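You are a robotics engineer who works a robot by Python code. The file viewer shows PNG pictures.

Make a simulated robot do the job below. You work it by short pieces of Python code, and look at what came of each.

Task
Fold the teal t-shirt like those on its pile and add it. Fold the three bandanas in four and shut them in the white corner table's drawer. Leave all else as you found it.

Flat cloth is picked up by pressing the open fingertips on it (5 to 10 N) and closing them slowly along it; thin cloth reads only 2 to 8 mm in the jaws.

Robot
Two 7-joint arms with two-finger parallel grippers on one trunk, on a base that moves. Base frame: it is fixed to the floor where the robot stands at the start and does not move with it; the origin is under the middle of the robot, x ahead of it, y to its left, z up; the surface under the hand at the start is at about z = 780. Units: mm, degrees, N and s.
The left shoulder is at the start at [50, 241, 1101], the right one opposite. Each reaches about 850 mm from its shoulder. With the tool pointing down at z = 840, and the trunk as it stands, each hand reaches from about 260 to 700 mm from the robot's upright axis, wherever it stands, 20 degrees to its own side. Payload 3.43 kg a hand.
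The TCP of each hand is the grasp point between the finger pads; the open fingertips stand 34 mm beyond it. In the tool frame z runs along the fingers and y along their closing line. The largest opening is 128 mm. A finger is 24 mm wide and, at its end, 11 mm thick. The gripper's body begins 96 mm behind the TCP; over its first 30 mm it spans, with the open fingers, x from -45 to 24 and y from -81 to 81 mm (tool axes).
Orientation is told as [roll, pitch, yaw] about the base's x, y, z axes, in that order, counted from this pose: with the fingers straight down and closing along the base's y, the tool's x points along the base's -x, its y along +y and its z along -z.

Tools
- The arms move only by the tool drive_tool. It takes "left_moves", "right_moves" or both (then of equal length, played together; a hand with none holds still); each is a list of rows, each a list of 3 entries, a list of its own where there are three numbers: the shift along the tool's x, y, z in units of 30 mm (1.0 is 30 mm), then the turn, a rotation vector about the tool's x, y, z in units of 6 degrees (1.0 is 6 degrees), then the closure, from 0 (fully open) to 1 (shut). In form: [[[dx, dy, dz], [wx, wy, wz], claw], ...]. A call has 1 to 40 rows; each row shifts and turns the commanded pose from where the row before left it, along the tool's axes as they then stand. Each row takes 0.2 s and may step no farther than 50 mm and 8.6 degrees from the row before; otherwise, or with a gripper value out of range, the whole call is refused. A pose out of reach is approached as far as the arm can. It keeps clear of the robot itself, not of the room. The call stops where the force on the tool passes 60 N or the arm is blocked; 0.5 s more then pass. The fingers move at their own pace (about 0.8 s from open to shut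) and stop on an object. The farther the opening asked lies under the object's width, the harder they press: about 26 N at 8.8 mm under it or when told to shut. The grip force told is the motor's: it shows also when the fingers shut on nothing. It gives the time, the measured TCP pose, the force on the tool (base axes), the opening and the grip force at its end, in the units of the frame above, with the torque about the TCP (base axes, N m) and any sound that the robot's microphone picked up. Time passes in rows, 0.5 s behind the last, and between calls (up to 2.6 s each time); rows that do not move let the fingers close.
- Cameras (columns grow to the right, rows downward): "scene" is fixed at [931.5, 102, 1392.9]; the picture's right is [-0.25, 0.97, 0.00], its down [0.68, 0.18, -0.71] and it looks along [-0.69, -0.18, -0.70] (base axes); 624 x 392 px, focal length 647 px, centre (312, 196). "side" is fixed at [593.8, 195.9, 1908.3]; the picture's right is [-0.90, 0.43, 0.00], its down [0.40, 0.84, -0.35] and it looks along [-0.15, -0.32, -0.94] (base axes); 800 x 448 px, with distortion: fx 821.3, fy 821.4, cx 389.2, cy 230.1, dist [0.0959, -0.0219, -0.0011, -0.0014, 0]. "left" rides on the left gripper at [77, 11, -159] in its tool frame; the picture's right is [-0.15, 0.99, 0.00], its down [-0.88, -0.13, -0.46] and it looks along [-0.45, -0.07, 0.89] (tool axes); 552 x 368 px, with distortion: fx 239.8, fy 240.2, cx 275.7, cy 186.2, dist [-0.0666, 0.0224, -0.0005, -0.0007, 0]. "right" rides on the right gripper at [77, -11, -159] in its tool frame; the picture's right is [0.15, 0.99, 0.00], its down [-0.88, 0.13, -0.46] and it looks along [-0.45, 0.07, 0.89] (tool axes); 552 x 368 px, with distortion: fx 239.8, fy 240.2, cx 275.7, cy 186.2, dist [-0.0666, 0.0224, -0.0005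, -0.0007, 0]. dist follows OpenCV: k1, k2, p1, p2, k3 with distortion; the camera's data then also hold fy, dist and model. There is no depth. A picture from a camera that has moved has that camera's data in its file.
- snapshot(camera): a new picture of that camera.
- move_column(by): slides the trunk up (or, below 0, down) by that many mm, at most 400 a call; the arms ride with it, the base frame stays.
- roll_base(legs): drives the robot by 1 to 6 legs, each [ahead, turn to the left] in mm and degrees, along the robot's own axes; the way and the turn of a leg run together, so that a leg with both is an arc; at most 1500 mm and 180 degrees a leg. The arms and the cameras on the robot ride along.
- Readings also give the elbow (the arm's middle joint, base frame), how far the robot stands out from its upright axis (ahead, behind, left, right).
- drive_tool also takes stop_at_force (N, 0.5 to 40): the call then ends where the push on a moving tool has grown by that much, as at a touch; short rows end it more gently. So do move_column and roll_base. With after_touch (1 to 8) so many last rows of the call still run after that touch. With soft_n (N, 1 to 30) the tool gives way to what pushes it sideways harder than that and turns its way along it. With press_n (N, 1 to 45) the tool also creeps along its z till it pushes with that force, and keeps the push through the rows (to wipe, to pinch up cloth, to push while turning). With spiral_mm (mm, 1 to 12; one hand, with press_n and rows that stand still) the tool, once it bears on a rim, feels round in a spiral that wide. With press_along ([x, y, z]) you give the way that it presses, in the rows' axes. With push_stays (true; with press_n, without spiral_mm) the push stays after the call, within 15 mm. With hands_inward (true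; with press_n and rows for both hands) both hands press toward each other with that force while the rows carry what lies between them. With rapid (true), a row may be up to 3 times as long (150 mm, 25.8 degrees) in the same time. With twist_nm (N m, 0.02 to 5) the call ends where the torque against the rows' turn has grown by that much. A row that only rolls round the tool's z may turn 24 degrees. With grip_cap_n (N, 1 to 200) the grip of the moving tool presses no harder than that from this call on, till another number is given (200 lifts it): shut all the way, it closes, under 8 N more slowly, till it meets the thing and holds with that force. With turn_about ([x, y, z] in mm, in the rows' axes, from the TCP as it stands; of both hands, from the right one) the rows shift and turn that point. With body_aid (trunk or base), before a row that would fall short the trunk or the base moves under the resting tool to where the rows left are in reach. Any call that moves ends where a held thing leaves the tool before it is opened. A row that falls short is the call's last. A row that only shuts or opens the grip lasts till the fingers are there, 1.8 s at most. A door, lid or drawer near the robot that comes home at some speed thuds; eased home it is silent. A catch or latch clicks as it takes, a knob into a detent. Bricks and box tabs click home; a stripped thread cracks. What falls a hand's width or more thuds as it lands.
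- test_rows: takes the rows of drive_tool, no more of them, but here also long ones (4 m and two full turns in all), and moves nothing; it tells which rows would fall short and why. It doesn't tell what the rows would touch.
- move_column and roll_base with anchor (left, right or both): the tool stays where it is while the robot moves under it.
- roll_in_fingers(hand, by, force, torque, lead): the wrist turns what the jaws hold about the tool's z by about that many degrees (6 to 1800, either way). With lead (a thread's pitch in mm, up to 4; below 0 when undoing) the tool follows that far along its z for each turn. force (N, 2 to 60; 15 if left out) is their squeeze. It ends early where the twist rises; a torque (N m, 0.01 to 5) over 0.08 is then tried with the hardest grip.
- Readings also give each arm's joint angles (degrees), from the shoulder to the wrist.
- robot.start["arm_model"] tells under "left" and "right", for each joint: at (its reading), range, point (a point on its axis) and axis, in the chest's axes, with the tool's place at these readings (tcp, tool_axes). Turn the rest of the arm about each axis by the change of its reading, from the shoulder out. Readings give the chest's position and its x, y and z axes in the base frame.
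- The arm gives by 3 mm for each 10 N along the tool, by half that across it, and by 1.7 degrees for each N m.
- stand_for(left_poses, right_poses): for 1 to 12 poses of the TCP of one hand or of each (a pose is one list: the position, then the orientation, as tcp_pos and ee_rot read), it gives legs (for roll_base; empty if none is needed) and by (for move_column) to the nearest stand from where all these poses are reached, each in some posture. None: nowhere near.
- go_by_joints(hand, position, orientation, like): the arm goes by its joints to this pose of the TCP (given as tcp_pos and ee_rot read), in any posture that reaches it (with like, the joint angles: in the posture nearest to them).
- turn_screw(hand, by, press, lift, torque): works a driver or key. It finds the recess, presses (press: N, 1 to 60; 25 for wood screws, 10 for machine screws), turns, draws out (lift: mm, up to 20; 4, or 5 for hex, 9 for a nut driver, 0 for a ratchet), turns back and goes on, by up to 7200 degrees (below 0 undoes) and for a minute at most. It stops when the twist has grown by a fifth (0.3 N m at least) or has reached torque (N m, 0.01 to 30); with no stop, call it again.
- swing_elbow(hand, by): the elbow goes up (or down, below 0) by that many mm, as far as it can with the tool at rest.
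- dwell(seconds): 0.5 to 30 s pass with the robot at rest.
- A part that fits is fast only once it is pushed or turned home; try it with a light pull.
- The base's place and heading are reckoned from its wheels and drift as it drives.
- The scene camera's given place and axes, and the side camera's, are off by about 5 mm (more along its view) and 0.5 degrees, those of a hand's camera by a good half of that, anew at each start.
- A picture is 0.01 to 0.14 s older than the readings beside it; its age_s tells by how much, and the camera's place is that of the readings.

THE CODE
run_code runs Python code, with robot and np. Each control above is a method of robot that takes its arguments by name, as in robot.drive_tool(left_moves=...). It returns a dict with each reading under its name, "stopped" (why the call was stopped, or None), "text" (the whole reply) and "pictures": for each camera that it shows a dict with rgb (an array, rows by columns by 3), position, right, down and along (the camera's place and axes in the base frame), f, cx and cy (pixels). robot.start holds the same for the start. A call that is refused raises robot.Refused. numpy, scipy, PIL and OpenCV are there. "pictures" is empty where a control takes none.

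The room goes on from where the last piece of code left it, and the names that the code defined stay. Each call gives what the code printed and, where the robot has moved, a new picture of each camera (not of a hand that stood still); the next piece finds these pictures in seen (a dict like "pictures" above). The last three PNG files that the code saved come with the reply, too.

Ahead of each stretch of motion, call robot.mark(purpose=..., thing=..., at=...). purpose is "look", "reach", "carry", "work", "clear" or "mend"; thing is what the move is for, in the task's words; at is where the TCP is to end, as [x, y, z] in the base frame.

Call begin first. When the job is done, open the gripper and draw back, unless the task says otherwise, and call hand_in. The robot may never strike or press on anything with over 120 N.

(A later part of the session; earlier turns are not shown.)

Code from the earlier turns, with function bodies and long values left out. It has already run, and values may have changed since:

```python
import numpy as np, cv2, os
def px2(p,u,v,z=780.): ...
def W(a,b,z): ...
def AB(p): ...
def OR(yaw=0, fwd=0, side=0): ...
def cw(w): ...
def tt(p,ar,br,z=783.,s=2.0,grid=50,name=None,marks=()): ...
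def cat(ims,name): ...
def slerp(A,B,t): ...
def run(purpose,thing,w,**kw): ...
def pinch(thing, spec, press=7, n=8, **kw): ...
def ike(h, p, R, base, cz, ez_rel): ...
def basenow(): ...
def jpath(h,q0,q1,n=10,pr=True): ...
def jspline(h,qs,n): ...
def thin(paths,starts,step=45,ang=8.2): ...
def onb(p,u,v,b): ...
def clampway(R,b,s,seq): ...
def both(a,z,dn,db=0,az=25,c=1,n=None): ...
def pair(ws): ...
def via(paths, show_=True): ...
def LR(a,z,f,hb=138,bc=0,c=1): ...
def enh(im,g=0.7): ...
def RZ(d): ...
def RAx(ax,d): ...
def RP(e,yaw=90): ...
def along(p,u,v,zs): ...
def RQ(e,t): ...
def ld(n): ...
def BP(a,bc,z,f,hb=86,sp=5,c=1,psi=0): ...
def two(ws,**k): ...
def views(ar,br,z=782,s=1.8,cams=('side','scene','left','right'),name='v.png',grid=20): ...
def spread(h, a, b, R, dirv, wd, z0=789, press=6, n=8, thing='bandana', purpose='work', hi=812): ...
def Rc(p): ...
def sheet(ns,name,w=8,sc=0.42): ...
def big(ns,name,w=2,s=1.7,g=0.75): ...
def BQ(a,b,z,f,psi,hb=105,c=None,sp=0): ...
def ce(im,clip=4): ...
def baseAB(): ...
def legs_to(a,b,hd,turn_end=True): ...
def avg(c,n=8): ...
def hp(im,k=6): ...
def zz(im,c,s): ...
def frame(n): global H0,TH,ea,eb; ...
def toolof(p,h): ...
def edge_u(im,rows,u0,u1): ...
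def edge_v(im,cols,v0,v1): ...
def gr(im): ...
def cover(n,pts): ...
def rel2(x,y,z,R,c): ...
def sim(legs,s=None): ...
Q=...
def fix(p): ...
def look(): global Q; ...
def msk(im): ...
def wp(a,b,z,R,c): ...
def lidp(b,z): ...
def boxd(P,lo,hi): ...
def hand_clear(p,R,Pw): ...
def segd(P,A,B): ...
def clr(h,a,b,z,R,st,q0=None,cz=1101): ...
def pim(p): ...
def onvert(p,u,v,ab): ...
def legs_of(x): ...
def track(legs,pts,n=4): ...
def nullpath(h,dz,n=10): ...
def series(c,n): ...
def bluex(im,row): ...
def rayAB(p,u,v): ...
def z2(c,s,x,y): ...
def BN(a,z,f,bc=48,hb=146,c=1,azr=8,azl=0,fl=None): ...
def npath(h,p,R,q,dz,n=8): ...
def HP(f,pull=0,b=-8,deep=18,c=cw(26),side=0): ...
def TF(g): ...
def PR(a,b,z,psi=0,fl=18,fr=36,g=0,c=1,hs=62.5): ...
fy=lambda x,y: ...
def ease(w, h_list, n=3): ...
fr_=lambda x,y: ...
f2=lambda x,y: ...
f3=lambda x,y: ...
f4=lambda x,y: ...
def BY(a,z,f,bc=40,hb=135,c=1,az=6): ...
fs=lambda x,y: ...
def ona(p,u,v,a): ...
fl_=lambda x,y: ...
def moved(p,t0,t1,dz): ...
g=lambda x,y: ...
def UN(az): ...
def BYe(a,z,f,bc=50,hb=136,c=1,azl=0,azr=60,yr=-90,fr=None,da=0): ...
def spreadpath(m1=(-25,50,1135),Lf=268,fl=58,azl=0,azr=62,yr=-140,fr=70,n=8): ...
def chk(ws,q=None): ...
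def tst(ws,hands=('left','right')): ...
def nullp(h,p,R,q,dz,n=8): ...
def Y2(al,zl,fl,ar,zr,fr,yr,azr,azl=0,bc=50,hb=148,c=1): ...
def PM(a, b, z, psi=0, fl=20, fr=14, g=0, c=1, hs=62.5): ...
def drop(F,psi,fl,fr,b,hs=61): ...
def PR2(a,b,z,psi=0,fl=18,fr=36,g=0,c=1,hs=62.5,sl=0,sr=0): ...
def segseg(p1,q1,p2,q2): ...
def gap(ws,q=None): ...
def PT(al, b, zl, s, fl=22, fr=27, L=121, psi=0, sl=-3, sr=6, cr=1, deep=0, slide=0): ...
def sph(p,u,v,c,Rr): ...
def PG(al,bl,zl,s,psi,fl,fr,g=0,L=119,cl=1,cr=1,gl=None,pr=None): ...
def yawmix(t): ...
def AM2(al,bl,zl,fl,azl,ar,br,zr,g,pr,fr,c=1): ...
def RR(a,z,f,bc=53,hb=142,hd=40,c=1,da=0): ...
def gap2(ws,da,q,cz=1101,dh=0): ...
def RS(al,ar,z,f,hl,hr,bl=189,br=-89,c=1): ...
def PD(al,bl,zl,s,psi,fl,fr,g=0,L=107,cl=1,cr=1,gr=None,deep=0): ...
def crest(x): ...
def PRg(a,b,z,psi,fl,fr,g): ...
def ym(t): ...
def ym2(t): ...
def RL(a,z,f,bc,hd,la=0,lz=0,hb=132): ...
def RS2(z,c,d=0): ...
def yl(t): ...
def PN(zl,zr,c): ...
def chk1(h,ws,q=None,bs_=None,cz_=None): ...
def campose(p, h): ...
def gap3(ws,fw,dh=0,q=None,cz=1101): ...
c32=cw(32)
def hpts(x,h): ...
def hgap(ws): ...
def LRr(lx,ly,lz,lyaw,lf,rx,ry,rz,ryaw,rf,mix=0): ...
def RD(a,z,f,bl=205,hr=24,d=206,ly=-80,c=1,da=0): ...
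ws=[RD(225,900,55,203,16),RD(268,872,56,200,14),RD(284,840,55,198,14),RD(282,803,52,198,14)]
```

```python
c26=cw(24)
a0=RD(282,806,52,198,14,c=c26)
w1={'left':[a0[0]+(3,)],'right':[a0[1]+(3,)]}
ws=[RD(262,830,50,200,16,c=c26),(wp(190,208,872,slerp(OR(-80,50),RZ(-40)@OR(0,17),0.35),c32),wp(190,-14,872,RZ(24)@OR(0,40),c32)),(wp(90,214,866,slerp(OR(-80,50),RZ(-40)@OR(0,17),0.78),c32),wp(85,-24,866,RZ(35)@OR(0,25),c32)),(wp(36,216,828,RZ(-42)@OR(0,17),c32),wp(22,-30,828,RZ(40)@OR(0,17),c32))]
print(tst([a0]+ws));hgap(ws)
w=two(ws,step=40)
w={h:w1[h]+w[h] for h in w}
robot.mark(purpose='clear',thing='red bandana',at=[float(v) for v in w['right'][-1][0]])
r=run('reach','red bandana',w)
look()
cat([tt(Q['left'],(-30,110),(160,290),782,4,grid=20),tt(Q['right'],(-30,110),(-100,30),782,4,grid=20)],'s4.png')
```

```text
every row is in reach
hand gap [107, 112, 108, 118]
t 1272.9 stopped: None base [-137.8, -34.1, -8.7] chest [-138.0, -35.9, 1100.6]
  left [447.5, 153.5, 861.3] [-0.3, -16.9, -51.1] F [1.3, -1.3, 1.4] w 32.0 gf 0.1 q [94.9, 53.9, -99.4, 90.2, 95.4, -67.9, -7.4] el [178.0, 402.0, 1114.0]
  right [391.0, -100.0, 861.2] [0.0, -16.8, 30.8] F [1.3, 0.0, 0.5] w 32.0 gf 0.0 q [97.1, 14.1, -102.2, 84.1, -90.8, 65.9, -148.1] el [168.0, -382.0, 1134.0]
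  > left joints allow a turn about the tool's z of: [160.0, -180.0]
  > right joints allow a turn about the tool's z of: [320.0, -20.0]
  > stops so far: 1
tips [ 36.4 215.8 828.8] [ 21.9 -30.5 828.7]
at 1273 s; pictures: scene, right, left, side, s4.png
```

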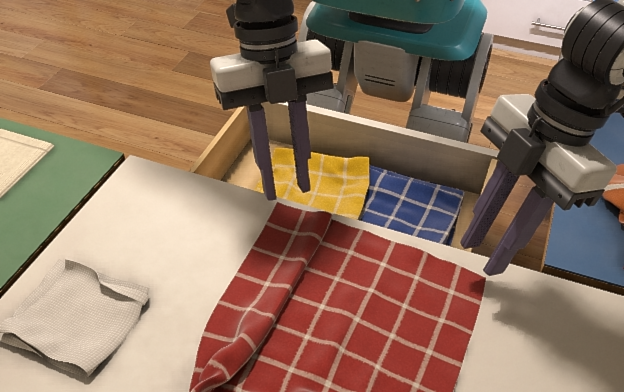

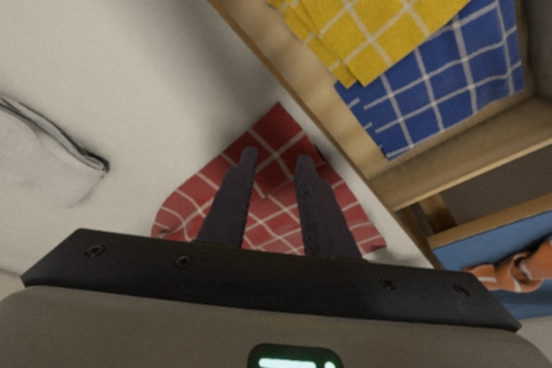

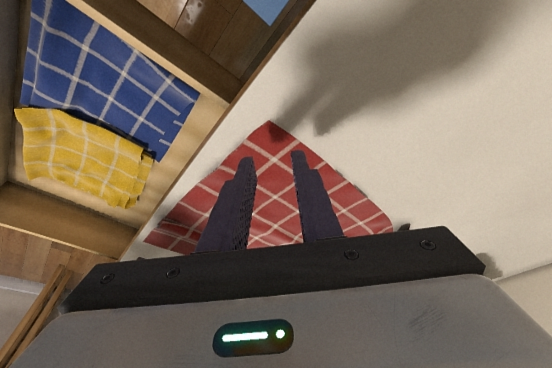

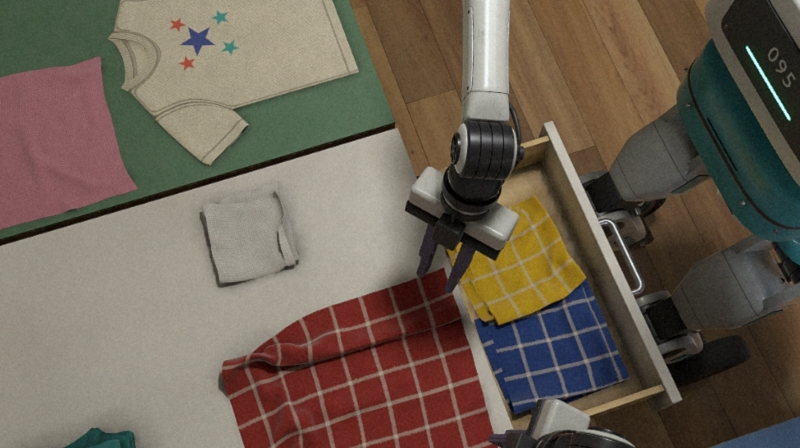

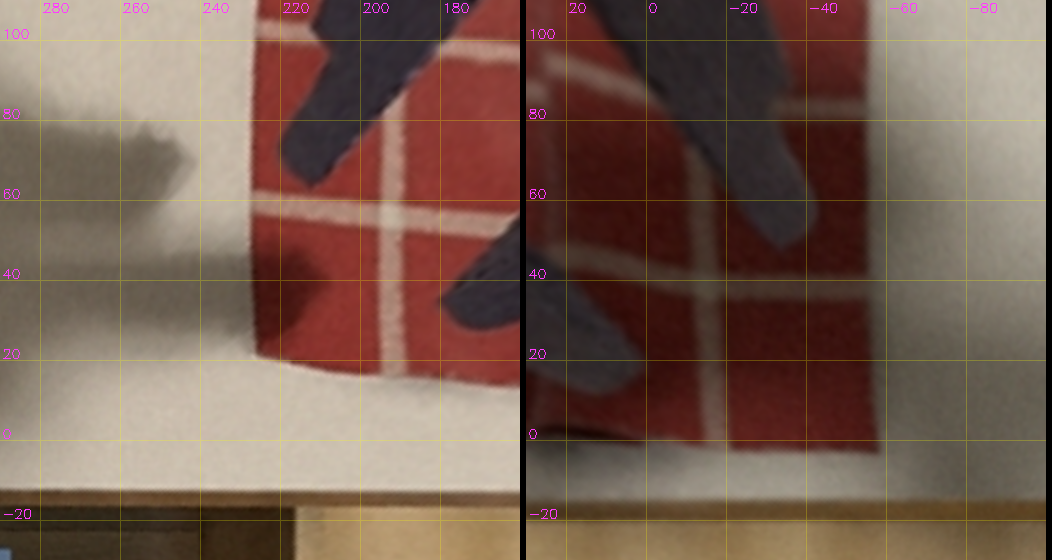

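```python
dv=lambda az,d:W(d*np.cos(np.radians(az)),d*np.sin(np.radians(az)),0)-W(0,0,0)
r=pinch('red bandana',{'left':(45,200.5,791,RZ(-45)@OR(0,17),dv(-45,6)),'right':(21.5,-32.5,791,RZ(41)@OR(0,17),dv(43,6))},press=7,n=9)
look();cat([hp(enh(zz(Q['left']['rgb'],(160,40,400,260),3.6)),1.3),hp(enh(zz(Q['right']['rgb'],(160,40,400,260),3.6)),1.3)],'s1.png')
```

```text
t 1287.9 stopped: None base [-137.8, -34.1, -8.7] chest [-139.2, -35.9, 1100.7]
  left [459.8, 129.7, 817.0] [0.2, -17.1, -54.5] F [-1.5, 2.2, 7.4] w 1.9 gf 14.7 q [88.9, 48.6, -99.1, 85.0, 93.2, -63.2, -10.6] el [196.0, 380.0, 1093.0]
  right [397.6, -96.7, 816.8] [-0.1, -17.2, 31.5] F [-1.8, -1.9, 6.2] w 2.2 gf 16.2 q [93.1, 12.2, -105.4, 81.0, -93.7, 61.1, -148.8] el [173.0, -373.0, 1112.0]
  > left joints allow a turn about the tool's z of: [160.0, -180.0]
  > right joints allow a turn about the tool's z of: [320.0, -20.0]
  > stops so far: 1
tips [ 52.3 194.  784.5] [ 28.  -26.  784.3]
at 1288 s; pictures: scene, right, left, side, s1.png
```

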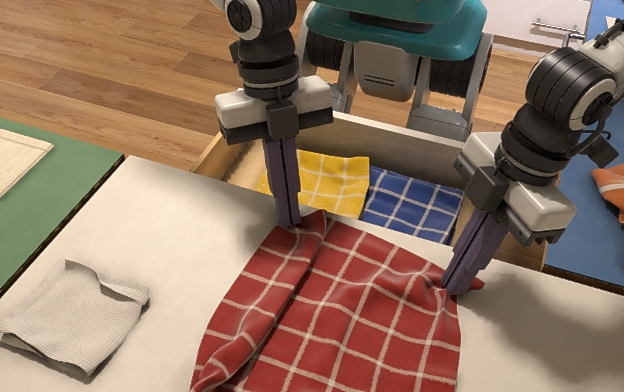

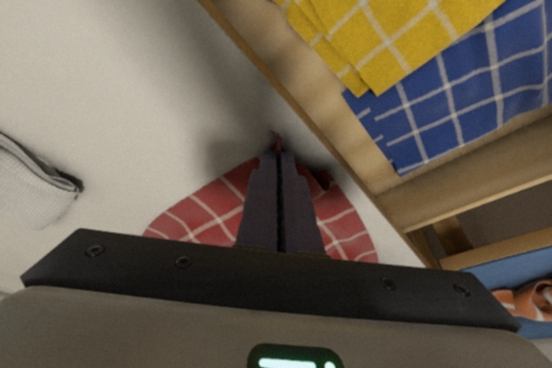

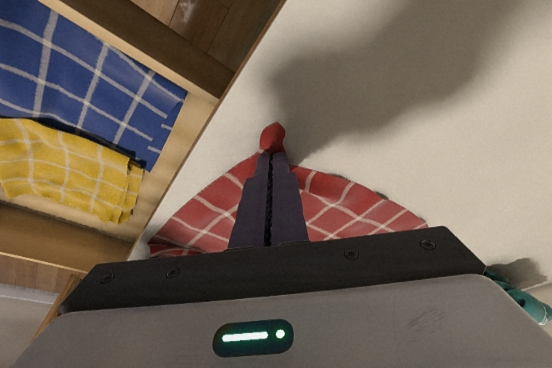

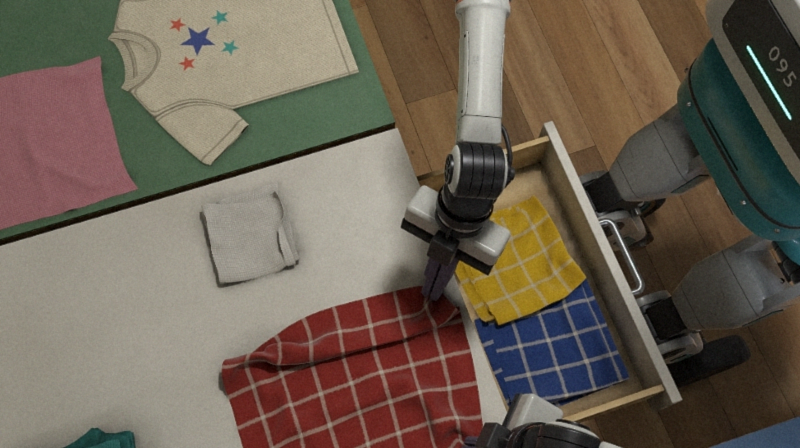

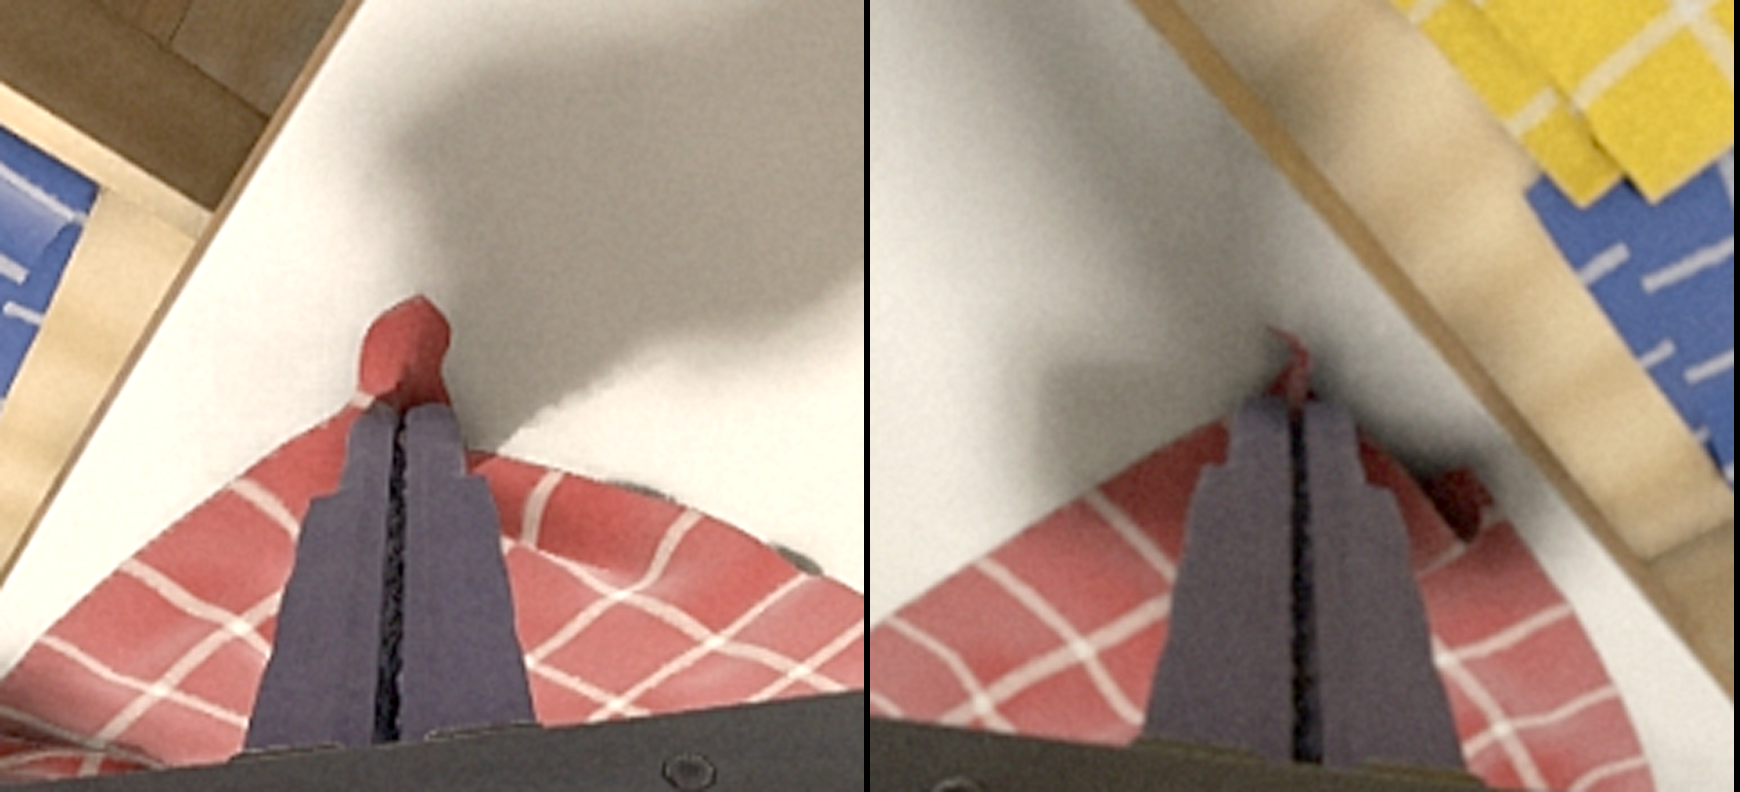

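```python
ws=[RR(38,835,20,82,114,42,da=-10),RR(25,930,30,72,126,41,da=-4),RR(-10,1030,40,60,131,40),RR(-58,1100,46,53,131,40),RR(-66,1085,45,53,131,40),RR(-58,1042,44,53,131,40)]
print(tst(ws));chk(ws)
r=run('work','red bandana',two(ws,step=27))
look()
cat([enh(zz(Q['scene']['rgb'],(150,0,560,290),2.3)),enh(zz(Q['side']['rgb'],(380,100,720,448),1.9))],'s2.png')
```

```text
every row is in reach
 l [ 48. 196. 835.] e0 [ 93  53 -97  91  94 -66  -6] | r [ 28. -32. 835.] e0 [  98   16 -102   86  -92   63 -150] |
 l [ 29. 198. 930.] e0 [100  64 -91 101  98 -67  -4] | r [ 21. -54. 930.] e0 [ 105   27  -98  100  -94   62 -144] |
 l [ -10.  191. 1030.] e0 [108  73 -84 112 103 -69   1] | r [ -10.  -71. 1030.] e0 [ 114   37  -91  113  -93   63 -138] |
 l [ -58.  184. 1100.] e0 [114  78 -78 118 109 -72   5] | r [ -58.  -78. 1100.] e0 [ 121   43  -85  121  -89   66 -133] |
 l [ -66.  184. 1085.] e0 [114  80 -79 121 108 -72   6] | r [ -66.  -78. 1085.] e0 [ 120   43  -86  123  -90   66 -131] |
 l [ -58.  184. 1042.] e0 [109  81 -82 123 104 -67   5] | r [ -58.  -78. 1042.] e0 [ 116   43  -89  126  -96   63 -129] |
t 1291.8 stopped: None base [-137.8, -34.1, -8.7] chest [-138.2, -35.8, 1100.8]
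  left [339.6, 148.0, 1062.2] [-0.3, -44.3, -49.3] F [0.2, -0.3, -0.6] w 1.9 gf 14.5 q [108.8, 81.8, -82.6, 123.5, 104.4, -65.6, 4.2] el [51.0, 487.0, 1124.0]
  right [294.1, -140.8, 1063.2] [0.5, -43.9, 30.4] F [-1.2, 0.9, 2.4] w 2.2 gf 16.6 q [116.8, 43.4, -90.4, 125.9, -96.3, 62.4, -128.5] el [58.0, -509.0, 1208.0]
  > left joints allow a turn about the tool's z of: [170.0, -160.0]
  > right joints allow a turn about the tool's z of: [300.0, -40.0]
  > stops so far: 1
tips [ -58.4  184.2 1037.9] [ -56.7  -77.5 1038.7]
at 1292 s; pictures: scene, right, left, side, s2.png
```

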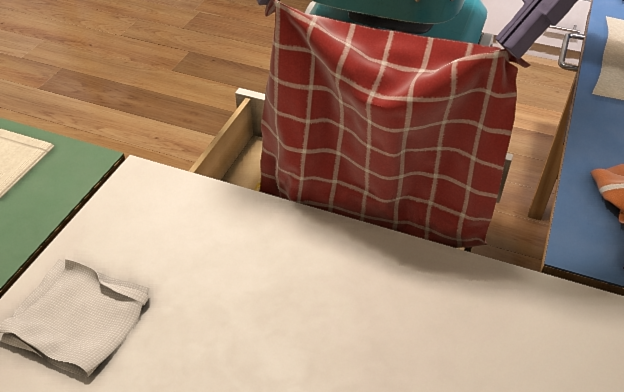

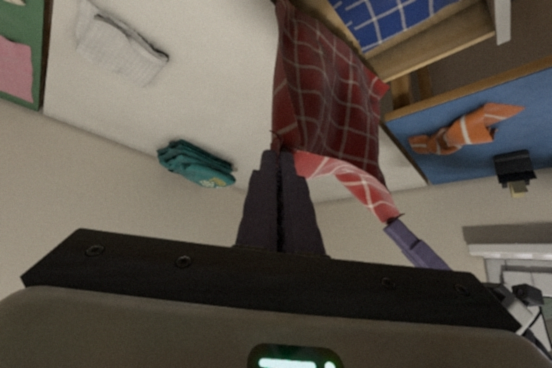

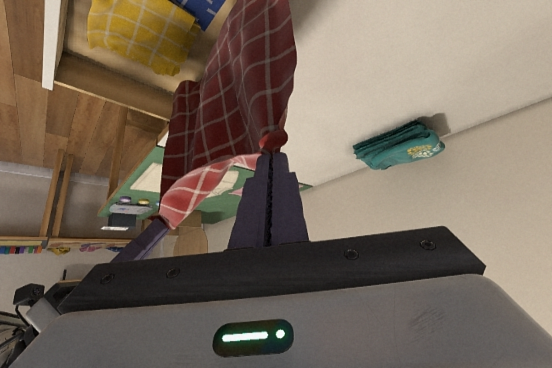

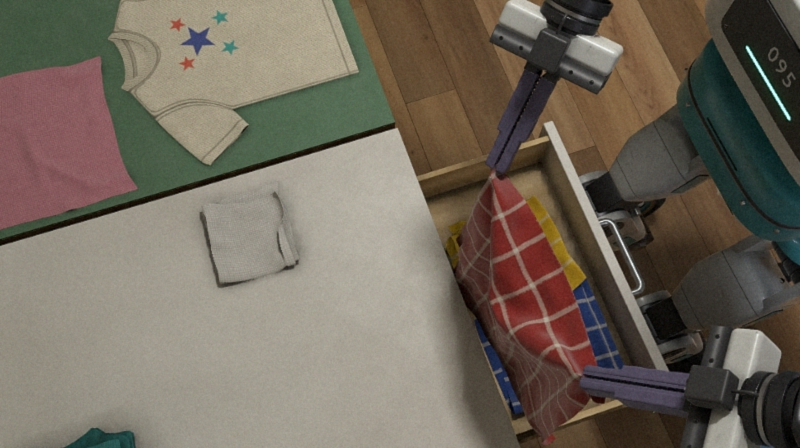

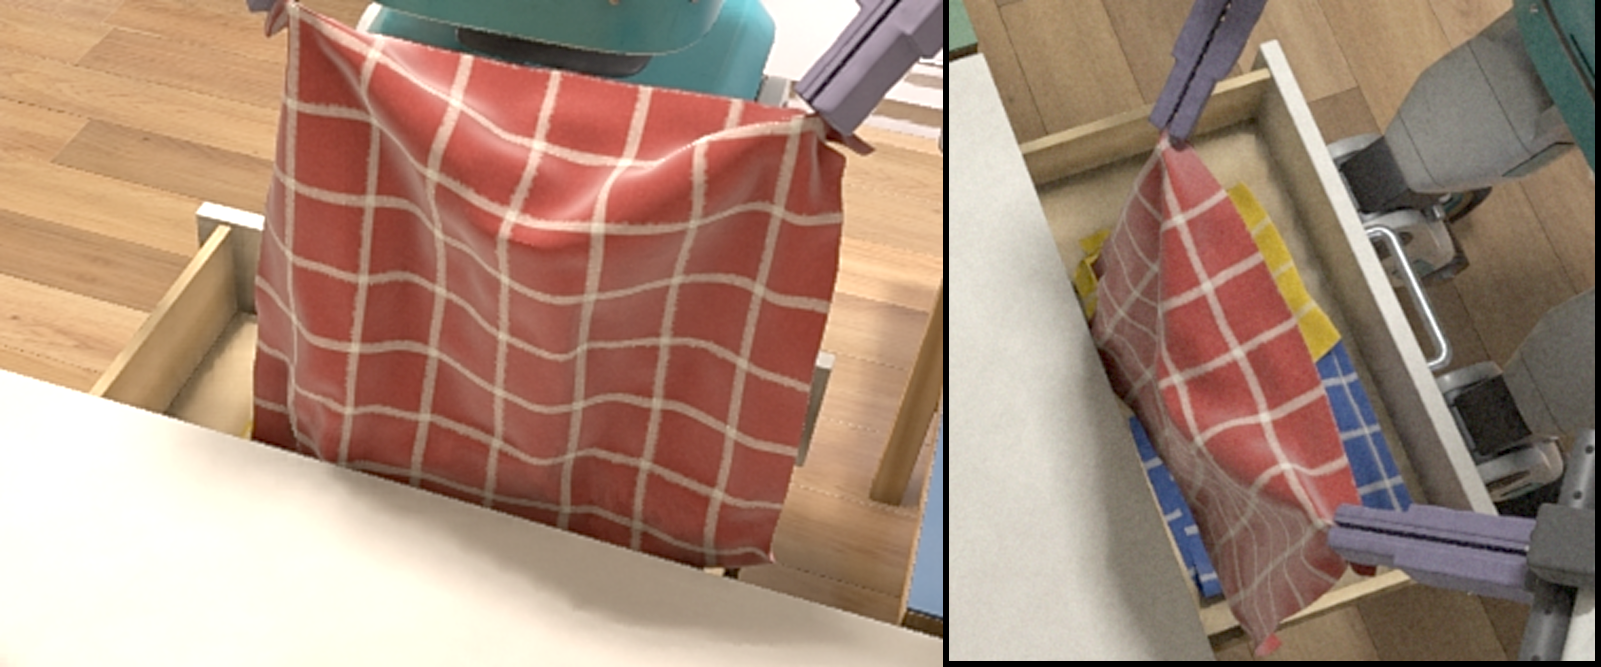

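```python
def RE(a,z,f,hl,hr,da=0,bc=53,hb=131,c=1): return wp(a-da,bc+hb,z,RZ(hl)@OR(0,f),c),wp(a+da,bc-hb,z,RZ(hr)@OR(0,f),c)
ws=[RE(20,1034,46,-40,38,2),RE(124,984,50,-38,32,6),RE(200,944,54,-36,25,9),RE(240,922,56,-35,21,10)]
print(tst(ws+[RE(270,905,58,-34,18,10)]));chk(ws+[RE(270,905,58,-34,18,10)])
r=run('work','red bandana',two(ws,step=24))
look()
views((-60,300),(-150,270),782,2,('side','scene'),'s3.png',50)
```

```text
every row is in reach
 l [  18.  184. 1034.] e0 [105  72 -85 110 102 -61  -1] | r [  22.  -78. 1034.] e0 [ 112   40  -93  113 -100   58 -136] |
 l [118. 184. 984.] e0 [ 96  62 -87  93 100 -48  -9] | r [130. -78. 984.] e0 [ 103   32  -97   96 -111   48 -136] |
 l [191. 184. 944.] e0 [ 88  52 -86  77 103 -39 -19] | r [209. -78. 944.] e0 [  96   24  -99   80 -122   41 -130] |
 l [230. 184. 922.] e0 [ 83  46 -83  66 107 -37 -27] | r [250. -78. 922.] e0 [  92   18  -99   68 -126   38 -128] |
 l [260. 184. 905.] e0 [ 80  40 -80  55 111 -35 -35] | r [280. -78. 905.] e0 [  89   13 -100   59 -130   35 -126] |
t 1297.0 stopped: None base [-137.8, -34.0, -8.6] chest [-138.3, -35.8, 1101.0]
  left [619.8, 104.5, 939.7] [0.1, -55.4, -44.0] F [0.1, -0.9, -1.3] w 1.9 gf 14.4 q [84.1, 45.0, -84.7, 65.1, 107.3, -36.9, -26.6] el [207.0, 364.0, 1079.0]
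  right [588.8, -184.9, 941.2] [-0.3, -56.1, 11.9] F [-1.2, -0.2, 1.1] w 2.2 gf 16.5 q [92.1, 18.8, -99.1, 69.1, -126.8, 38.4, -127.5] el [161.0, -406.0, 1109.0]
  > left joints allow a turn about the tool's z of: [140.0, -220.0]
  > right joints allow a turn about the tool's z of: [340.0, -80.0]
  > stops so far: 1
tips [230.1 186.1 920.4] [249.7 -78.6 922.2]
at 1297 s; pictures: scene, right, left, side, s3.png
```

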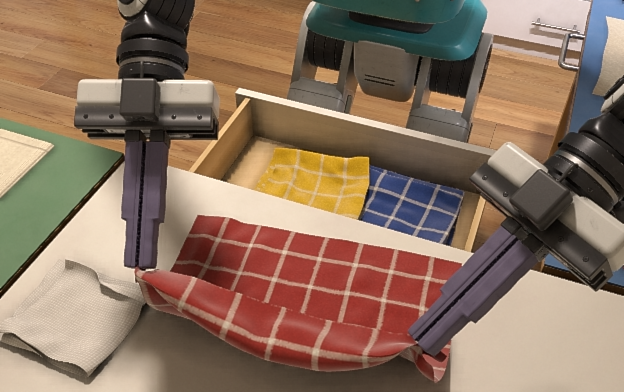

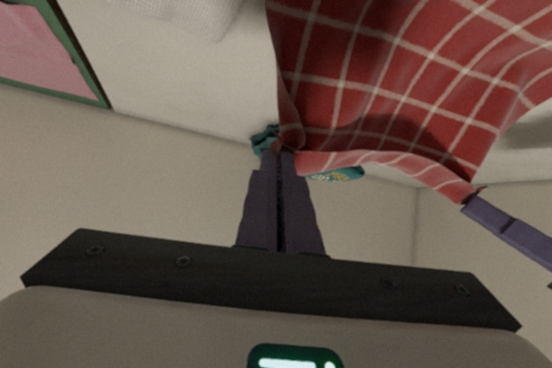

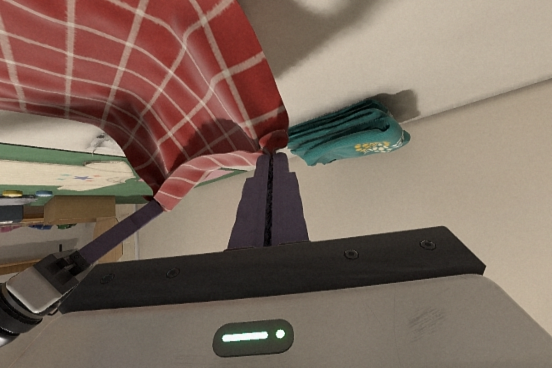

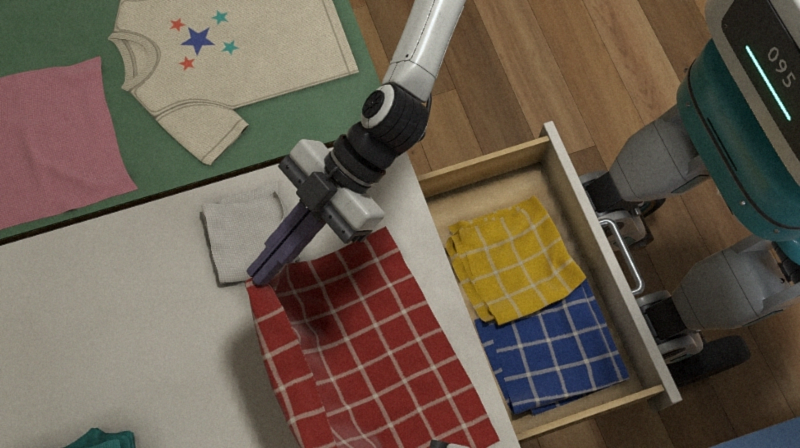

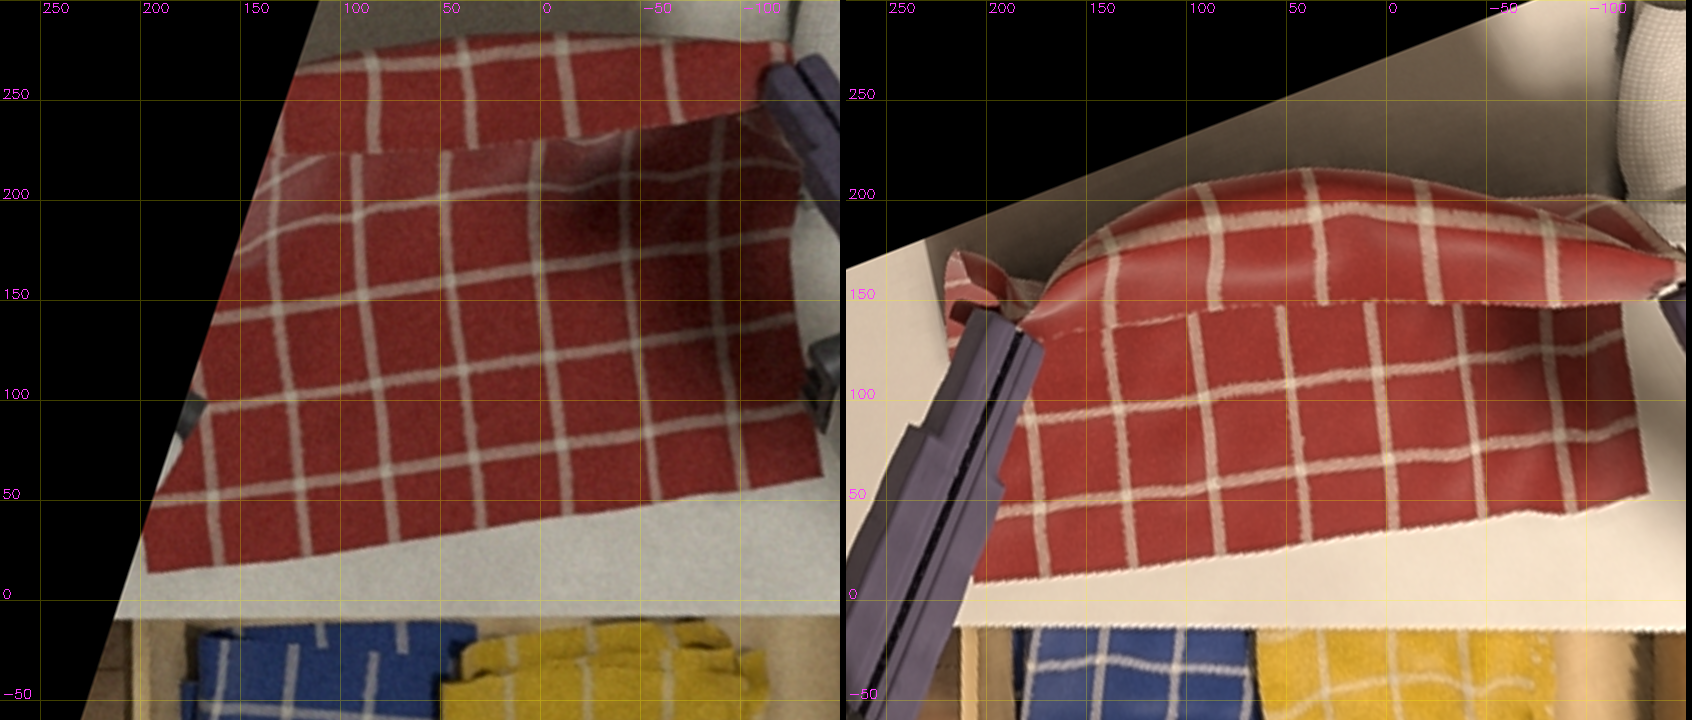

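```python
M0=np.array([33.5,31.]);azr=7.9
def RF(s,z,f,hl,hr,hb=132,az=azr,t=0,c=1):
    u,v=UN(az);ce_=M0+s*u+t*v;l=ce_+hb*v;r_=ce_-hb*v
    return wp(*l,z,RZ(hl)@OR(0,f),c),wp(*r_,z,RZ(hr)@OR(0,f),c)
ws=[RF(172,898,48,-35,27,az=6.5),RF(113,878,38,-36,34,az=7.5),RF(62,846,27,-37,39),RF(36,815,20,-37,41)]
print(tst(ws+[RF(25,794,18,-37,41)]));chk(ws)
r=run('work','red bandana',two(ws,step=20))
look()
cat([tt(Q['left'],(-20,120),(120,250),783,3.4,grid=20),enh(tt(Q['right'],(20,160),(-180,-50),783,3.4,grid=20)),tt(Q['scene'],(-20,260),(-170,250),783,1.7,grid=50)],'s4.png')
```

```text
every row is in reach
 l [189. 182. 898.] e0 [ 87  49 -90  74 100 -41 -15] | r [219. -81. 898.] e0 [  92   21  -98   70 -112   41 -144] |
 l [128. 177. 878.] e0 [ 92  52 -94  86  94 -49  -5] | r [163. -85. 878.] e0 [  93   24  -97   76 -101   50 -155] |
 l [ 77. 170. 846.] e0 [ 94  52 -98  91  91 -58   2] | r [113. -91. 846.] e0 [  93   23  -98   77  -94   59 -162] |
 l [ 51. 167. 815.] e0 [  93   49 -101   92   90  -62    6] | r [ 87. -95. 815.] e0 [  92   21  -99   76  -92   63 -164] |
t 1300.2 stopped: None base [-137.8, -34.0, -8.6] chest [-138.0, -35.8, 1101.4]
  left [452.2, 103.7, 846.3] [-0.1, -20.1, -46.4] F [-0.1, -0.8, 0.1] w 1.9 gf 14.2 q [94.1, 48.9, -101.8, 92.2, 90.5, -61.2, 5.5] el [195.0, 381.0, 1113.0]
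  right [444.0, -175.4, 847.0] [0.1, -20.0, 32.0] F [-1.1, -0.6, 2.3] w 2.2 gf 15.9 q [93.1, 21.1, -101.0, 76.1, -90.0, 61.8, -164.5] el [155.0, -417.0, 1113.0]
  > left joints allow a turn about the tool's z of: [170.0, -160.0]
  > right joints allow a turn about the tool's z of: [340.0, 0.0]
  > stops so far: 1
tips [ 51.1 167.  814.4] [ 87.5 -94.9 815.1]
at 1300 s; pictures: scene, right, left, side, s4.png
```

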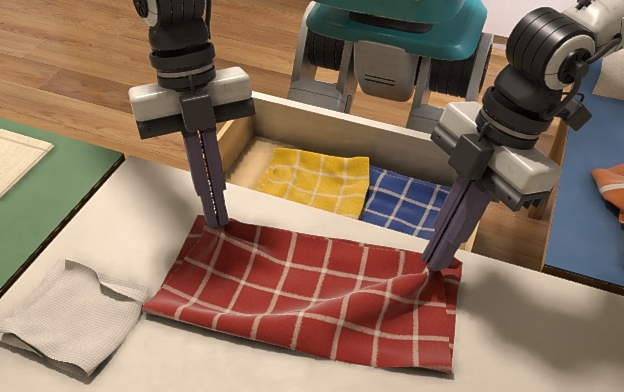

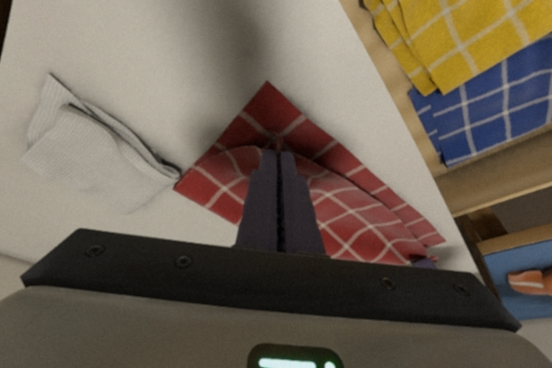

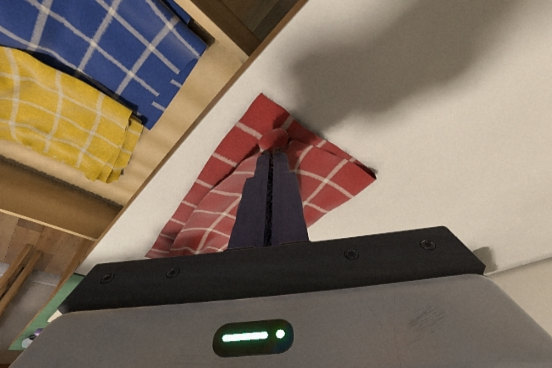

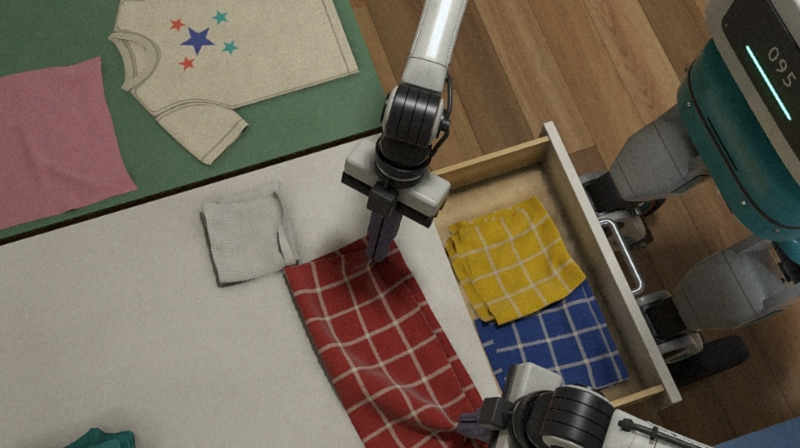

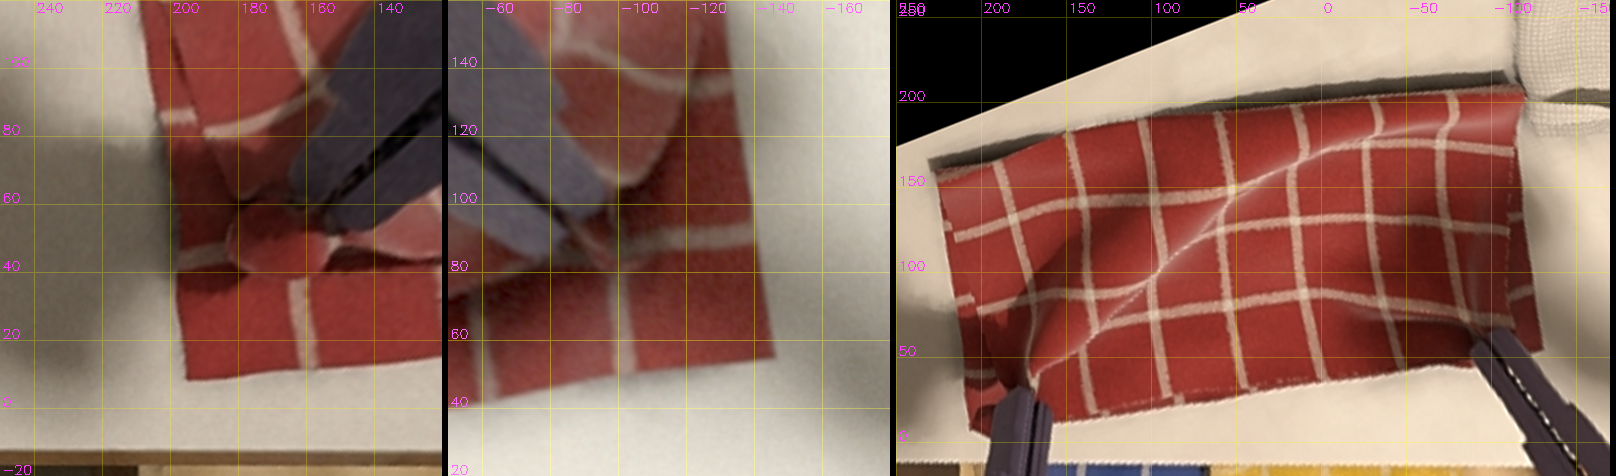

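```python
Sd=fix(avg('side',6))
cat([enh(tt(Sd,(-20,260),(-170,220),784,3,grid=20))],'s1.png')
print(AB(px2(Q['right'],175,187,783)).round(),AB(px2(Q['left'],377,177,783)).round())
```

```text
side noise 2.099271316311426
[ 225. -122.  783.] [173. 214. 783.]
at 1300 s; pictures: s1.png
```

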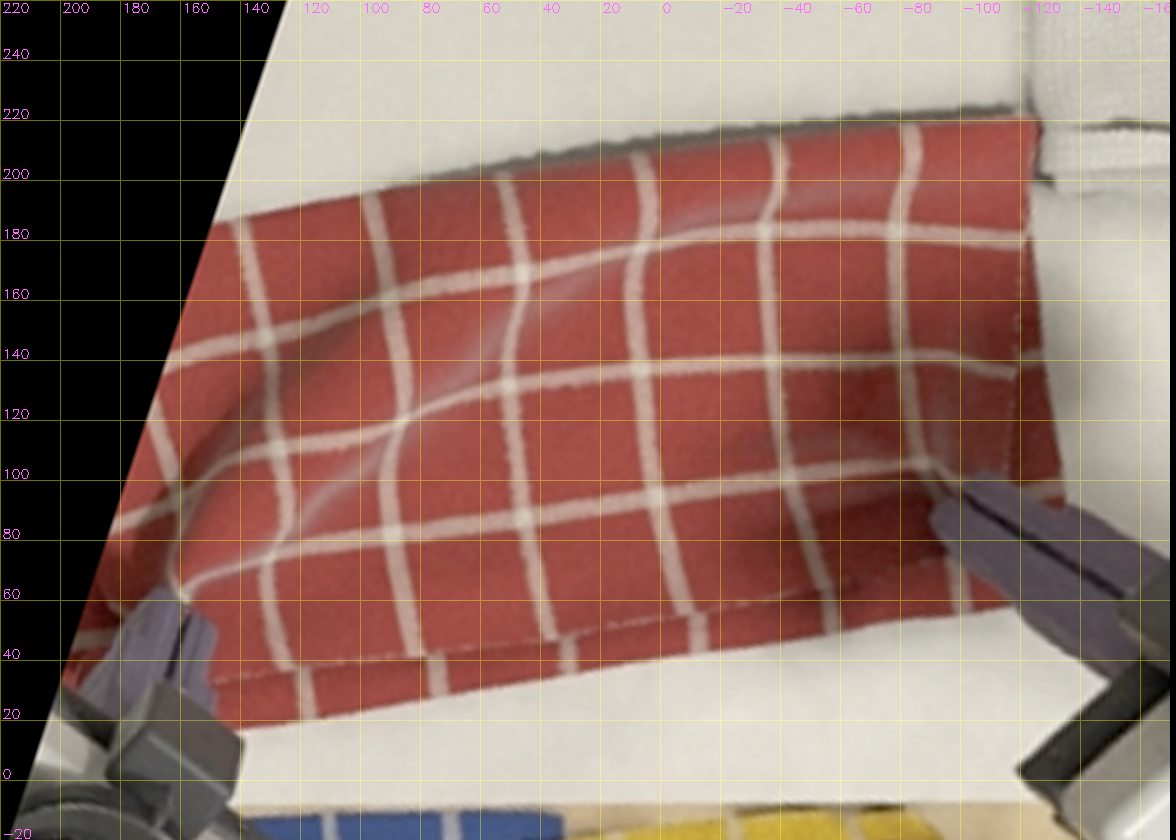

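```python
c26=cw(26)
d1=RF(27,803,19,-37,41,133,t=-6);d2=RF(23.5,794,18,-37,41,133.5,t=-8)
o=RF(23.5,794,18,-37,41,133.5,t=-8,c=c26);u1=RF(20,812,18,-37,41,137,t=-8,c=c26);u2=RF(22,845,20,-39,38,140,t=-8,c=cw(32))
w={h:[d1[i]+(2,),d2[i]+(2,),(None,None,None,1),o[i]+(4,),u1[i]+(2,),u2[i]+(1,)] for i,h in enumerate(('left','right'))}
r=run('work','red bandana',w)
look()
cat([enh(tt(Q['side'],(-20,260),(-170,240),784,2.1,grid=50)),tt(Q['scene'],(-20,260),(-170,240),784,2.1,grid=50)],'s2.png')
cat([enh(tt(Q['left'],(-20,200),(90,250),784,3.4,grid=20)),enh(tt(Q['right'],(20,240),(-180,-20),784,3.4,grid=20))],'s3.png')
```

```text
t 1304.9 stopped: None base [-137.8, -34.0, -8.6] chest [-138.2, -35.8, 1098.3]
  left [437.9, 103.2, 877.3] [0.2, -20.1, -48.1] F [0.6, 0.5, -0.1] w 31.7 gf 0.1 q [98.6, 50.7, -101.6, 96.1, 92.8, -64.5, 5.4] el [188.0, 390.0, 1126.0]
  right [428.9, -190.3, 877.7] [0.0, -19.9, 28.7] F [-1.0, -0.5, -1.4] w 32.0 gf 0.0 q [98.0, 24.9, -101.8, 82.3, -88.6, 64.0, -159.0] el [143.0, -436.0, 1135.0]
  > left joints allow a turn about the tool's z of: [170.0, -160.0]
  > right joints allow a turn about the tool's z of: [330.0, -10.0]
  > stops so far: 1
tips [ 37.  164.1 845.4] [  75.5 -112.7  845.7]
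at 1305 s; pictures: scene, right, left, side, s2.png, s3.png
```

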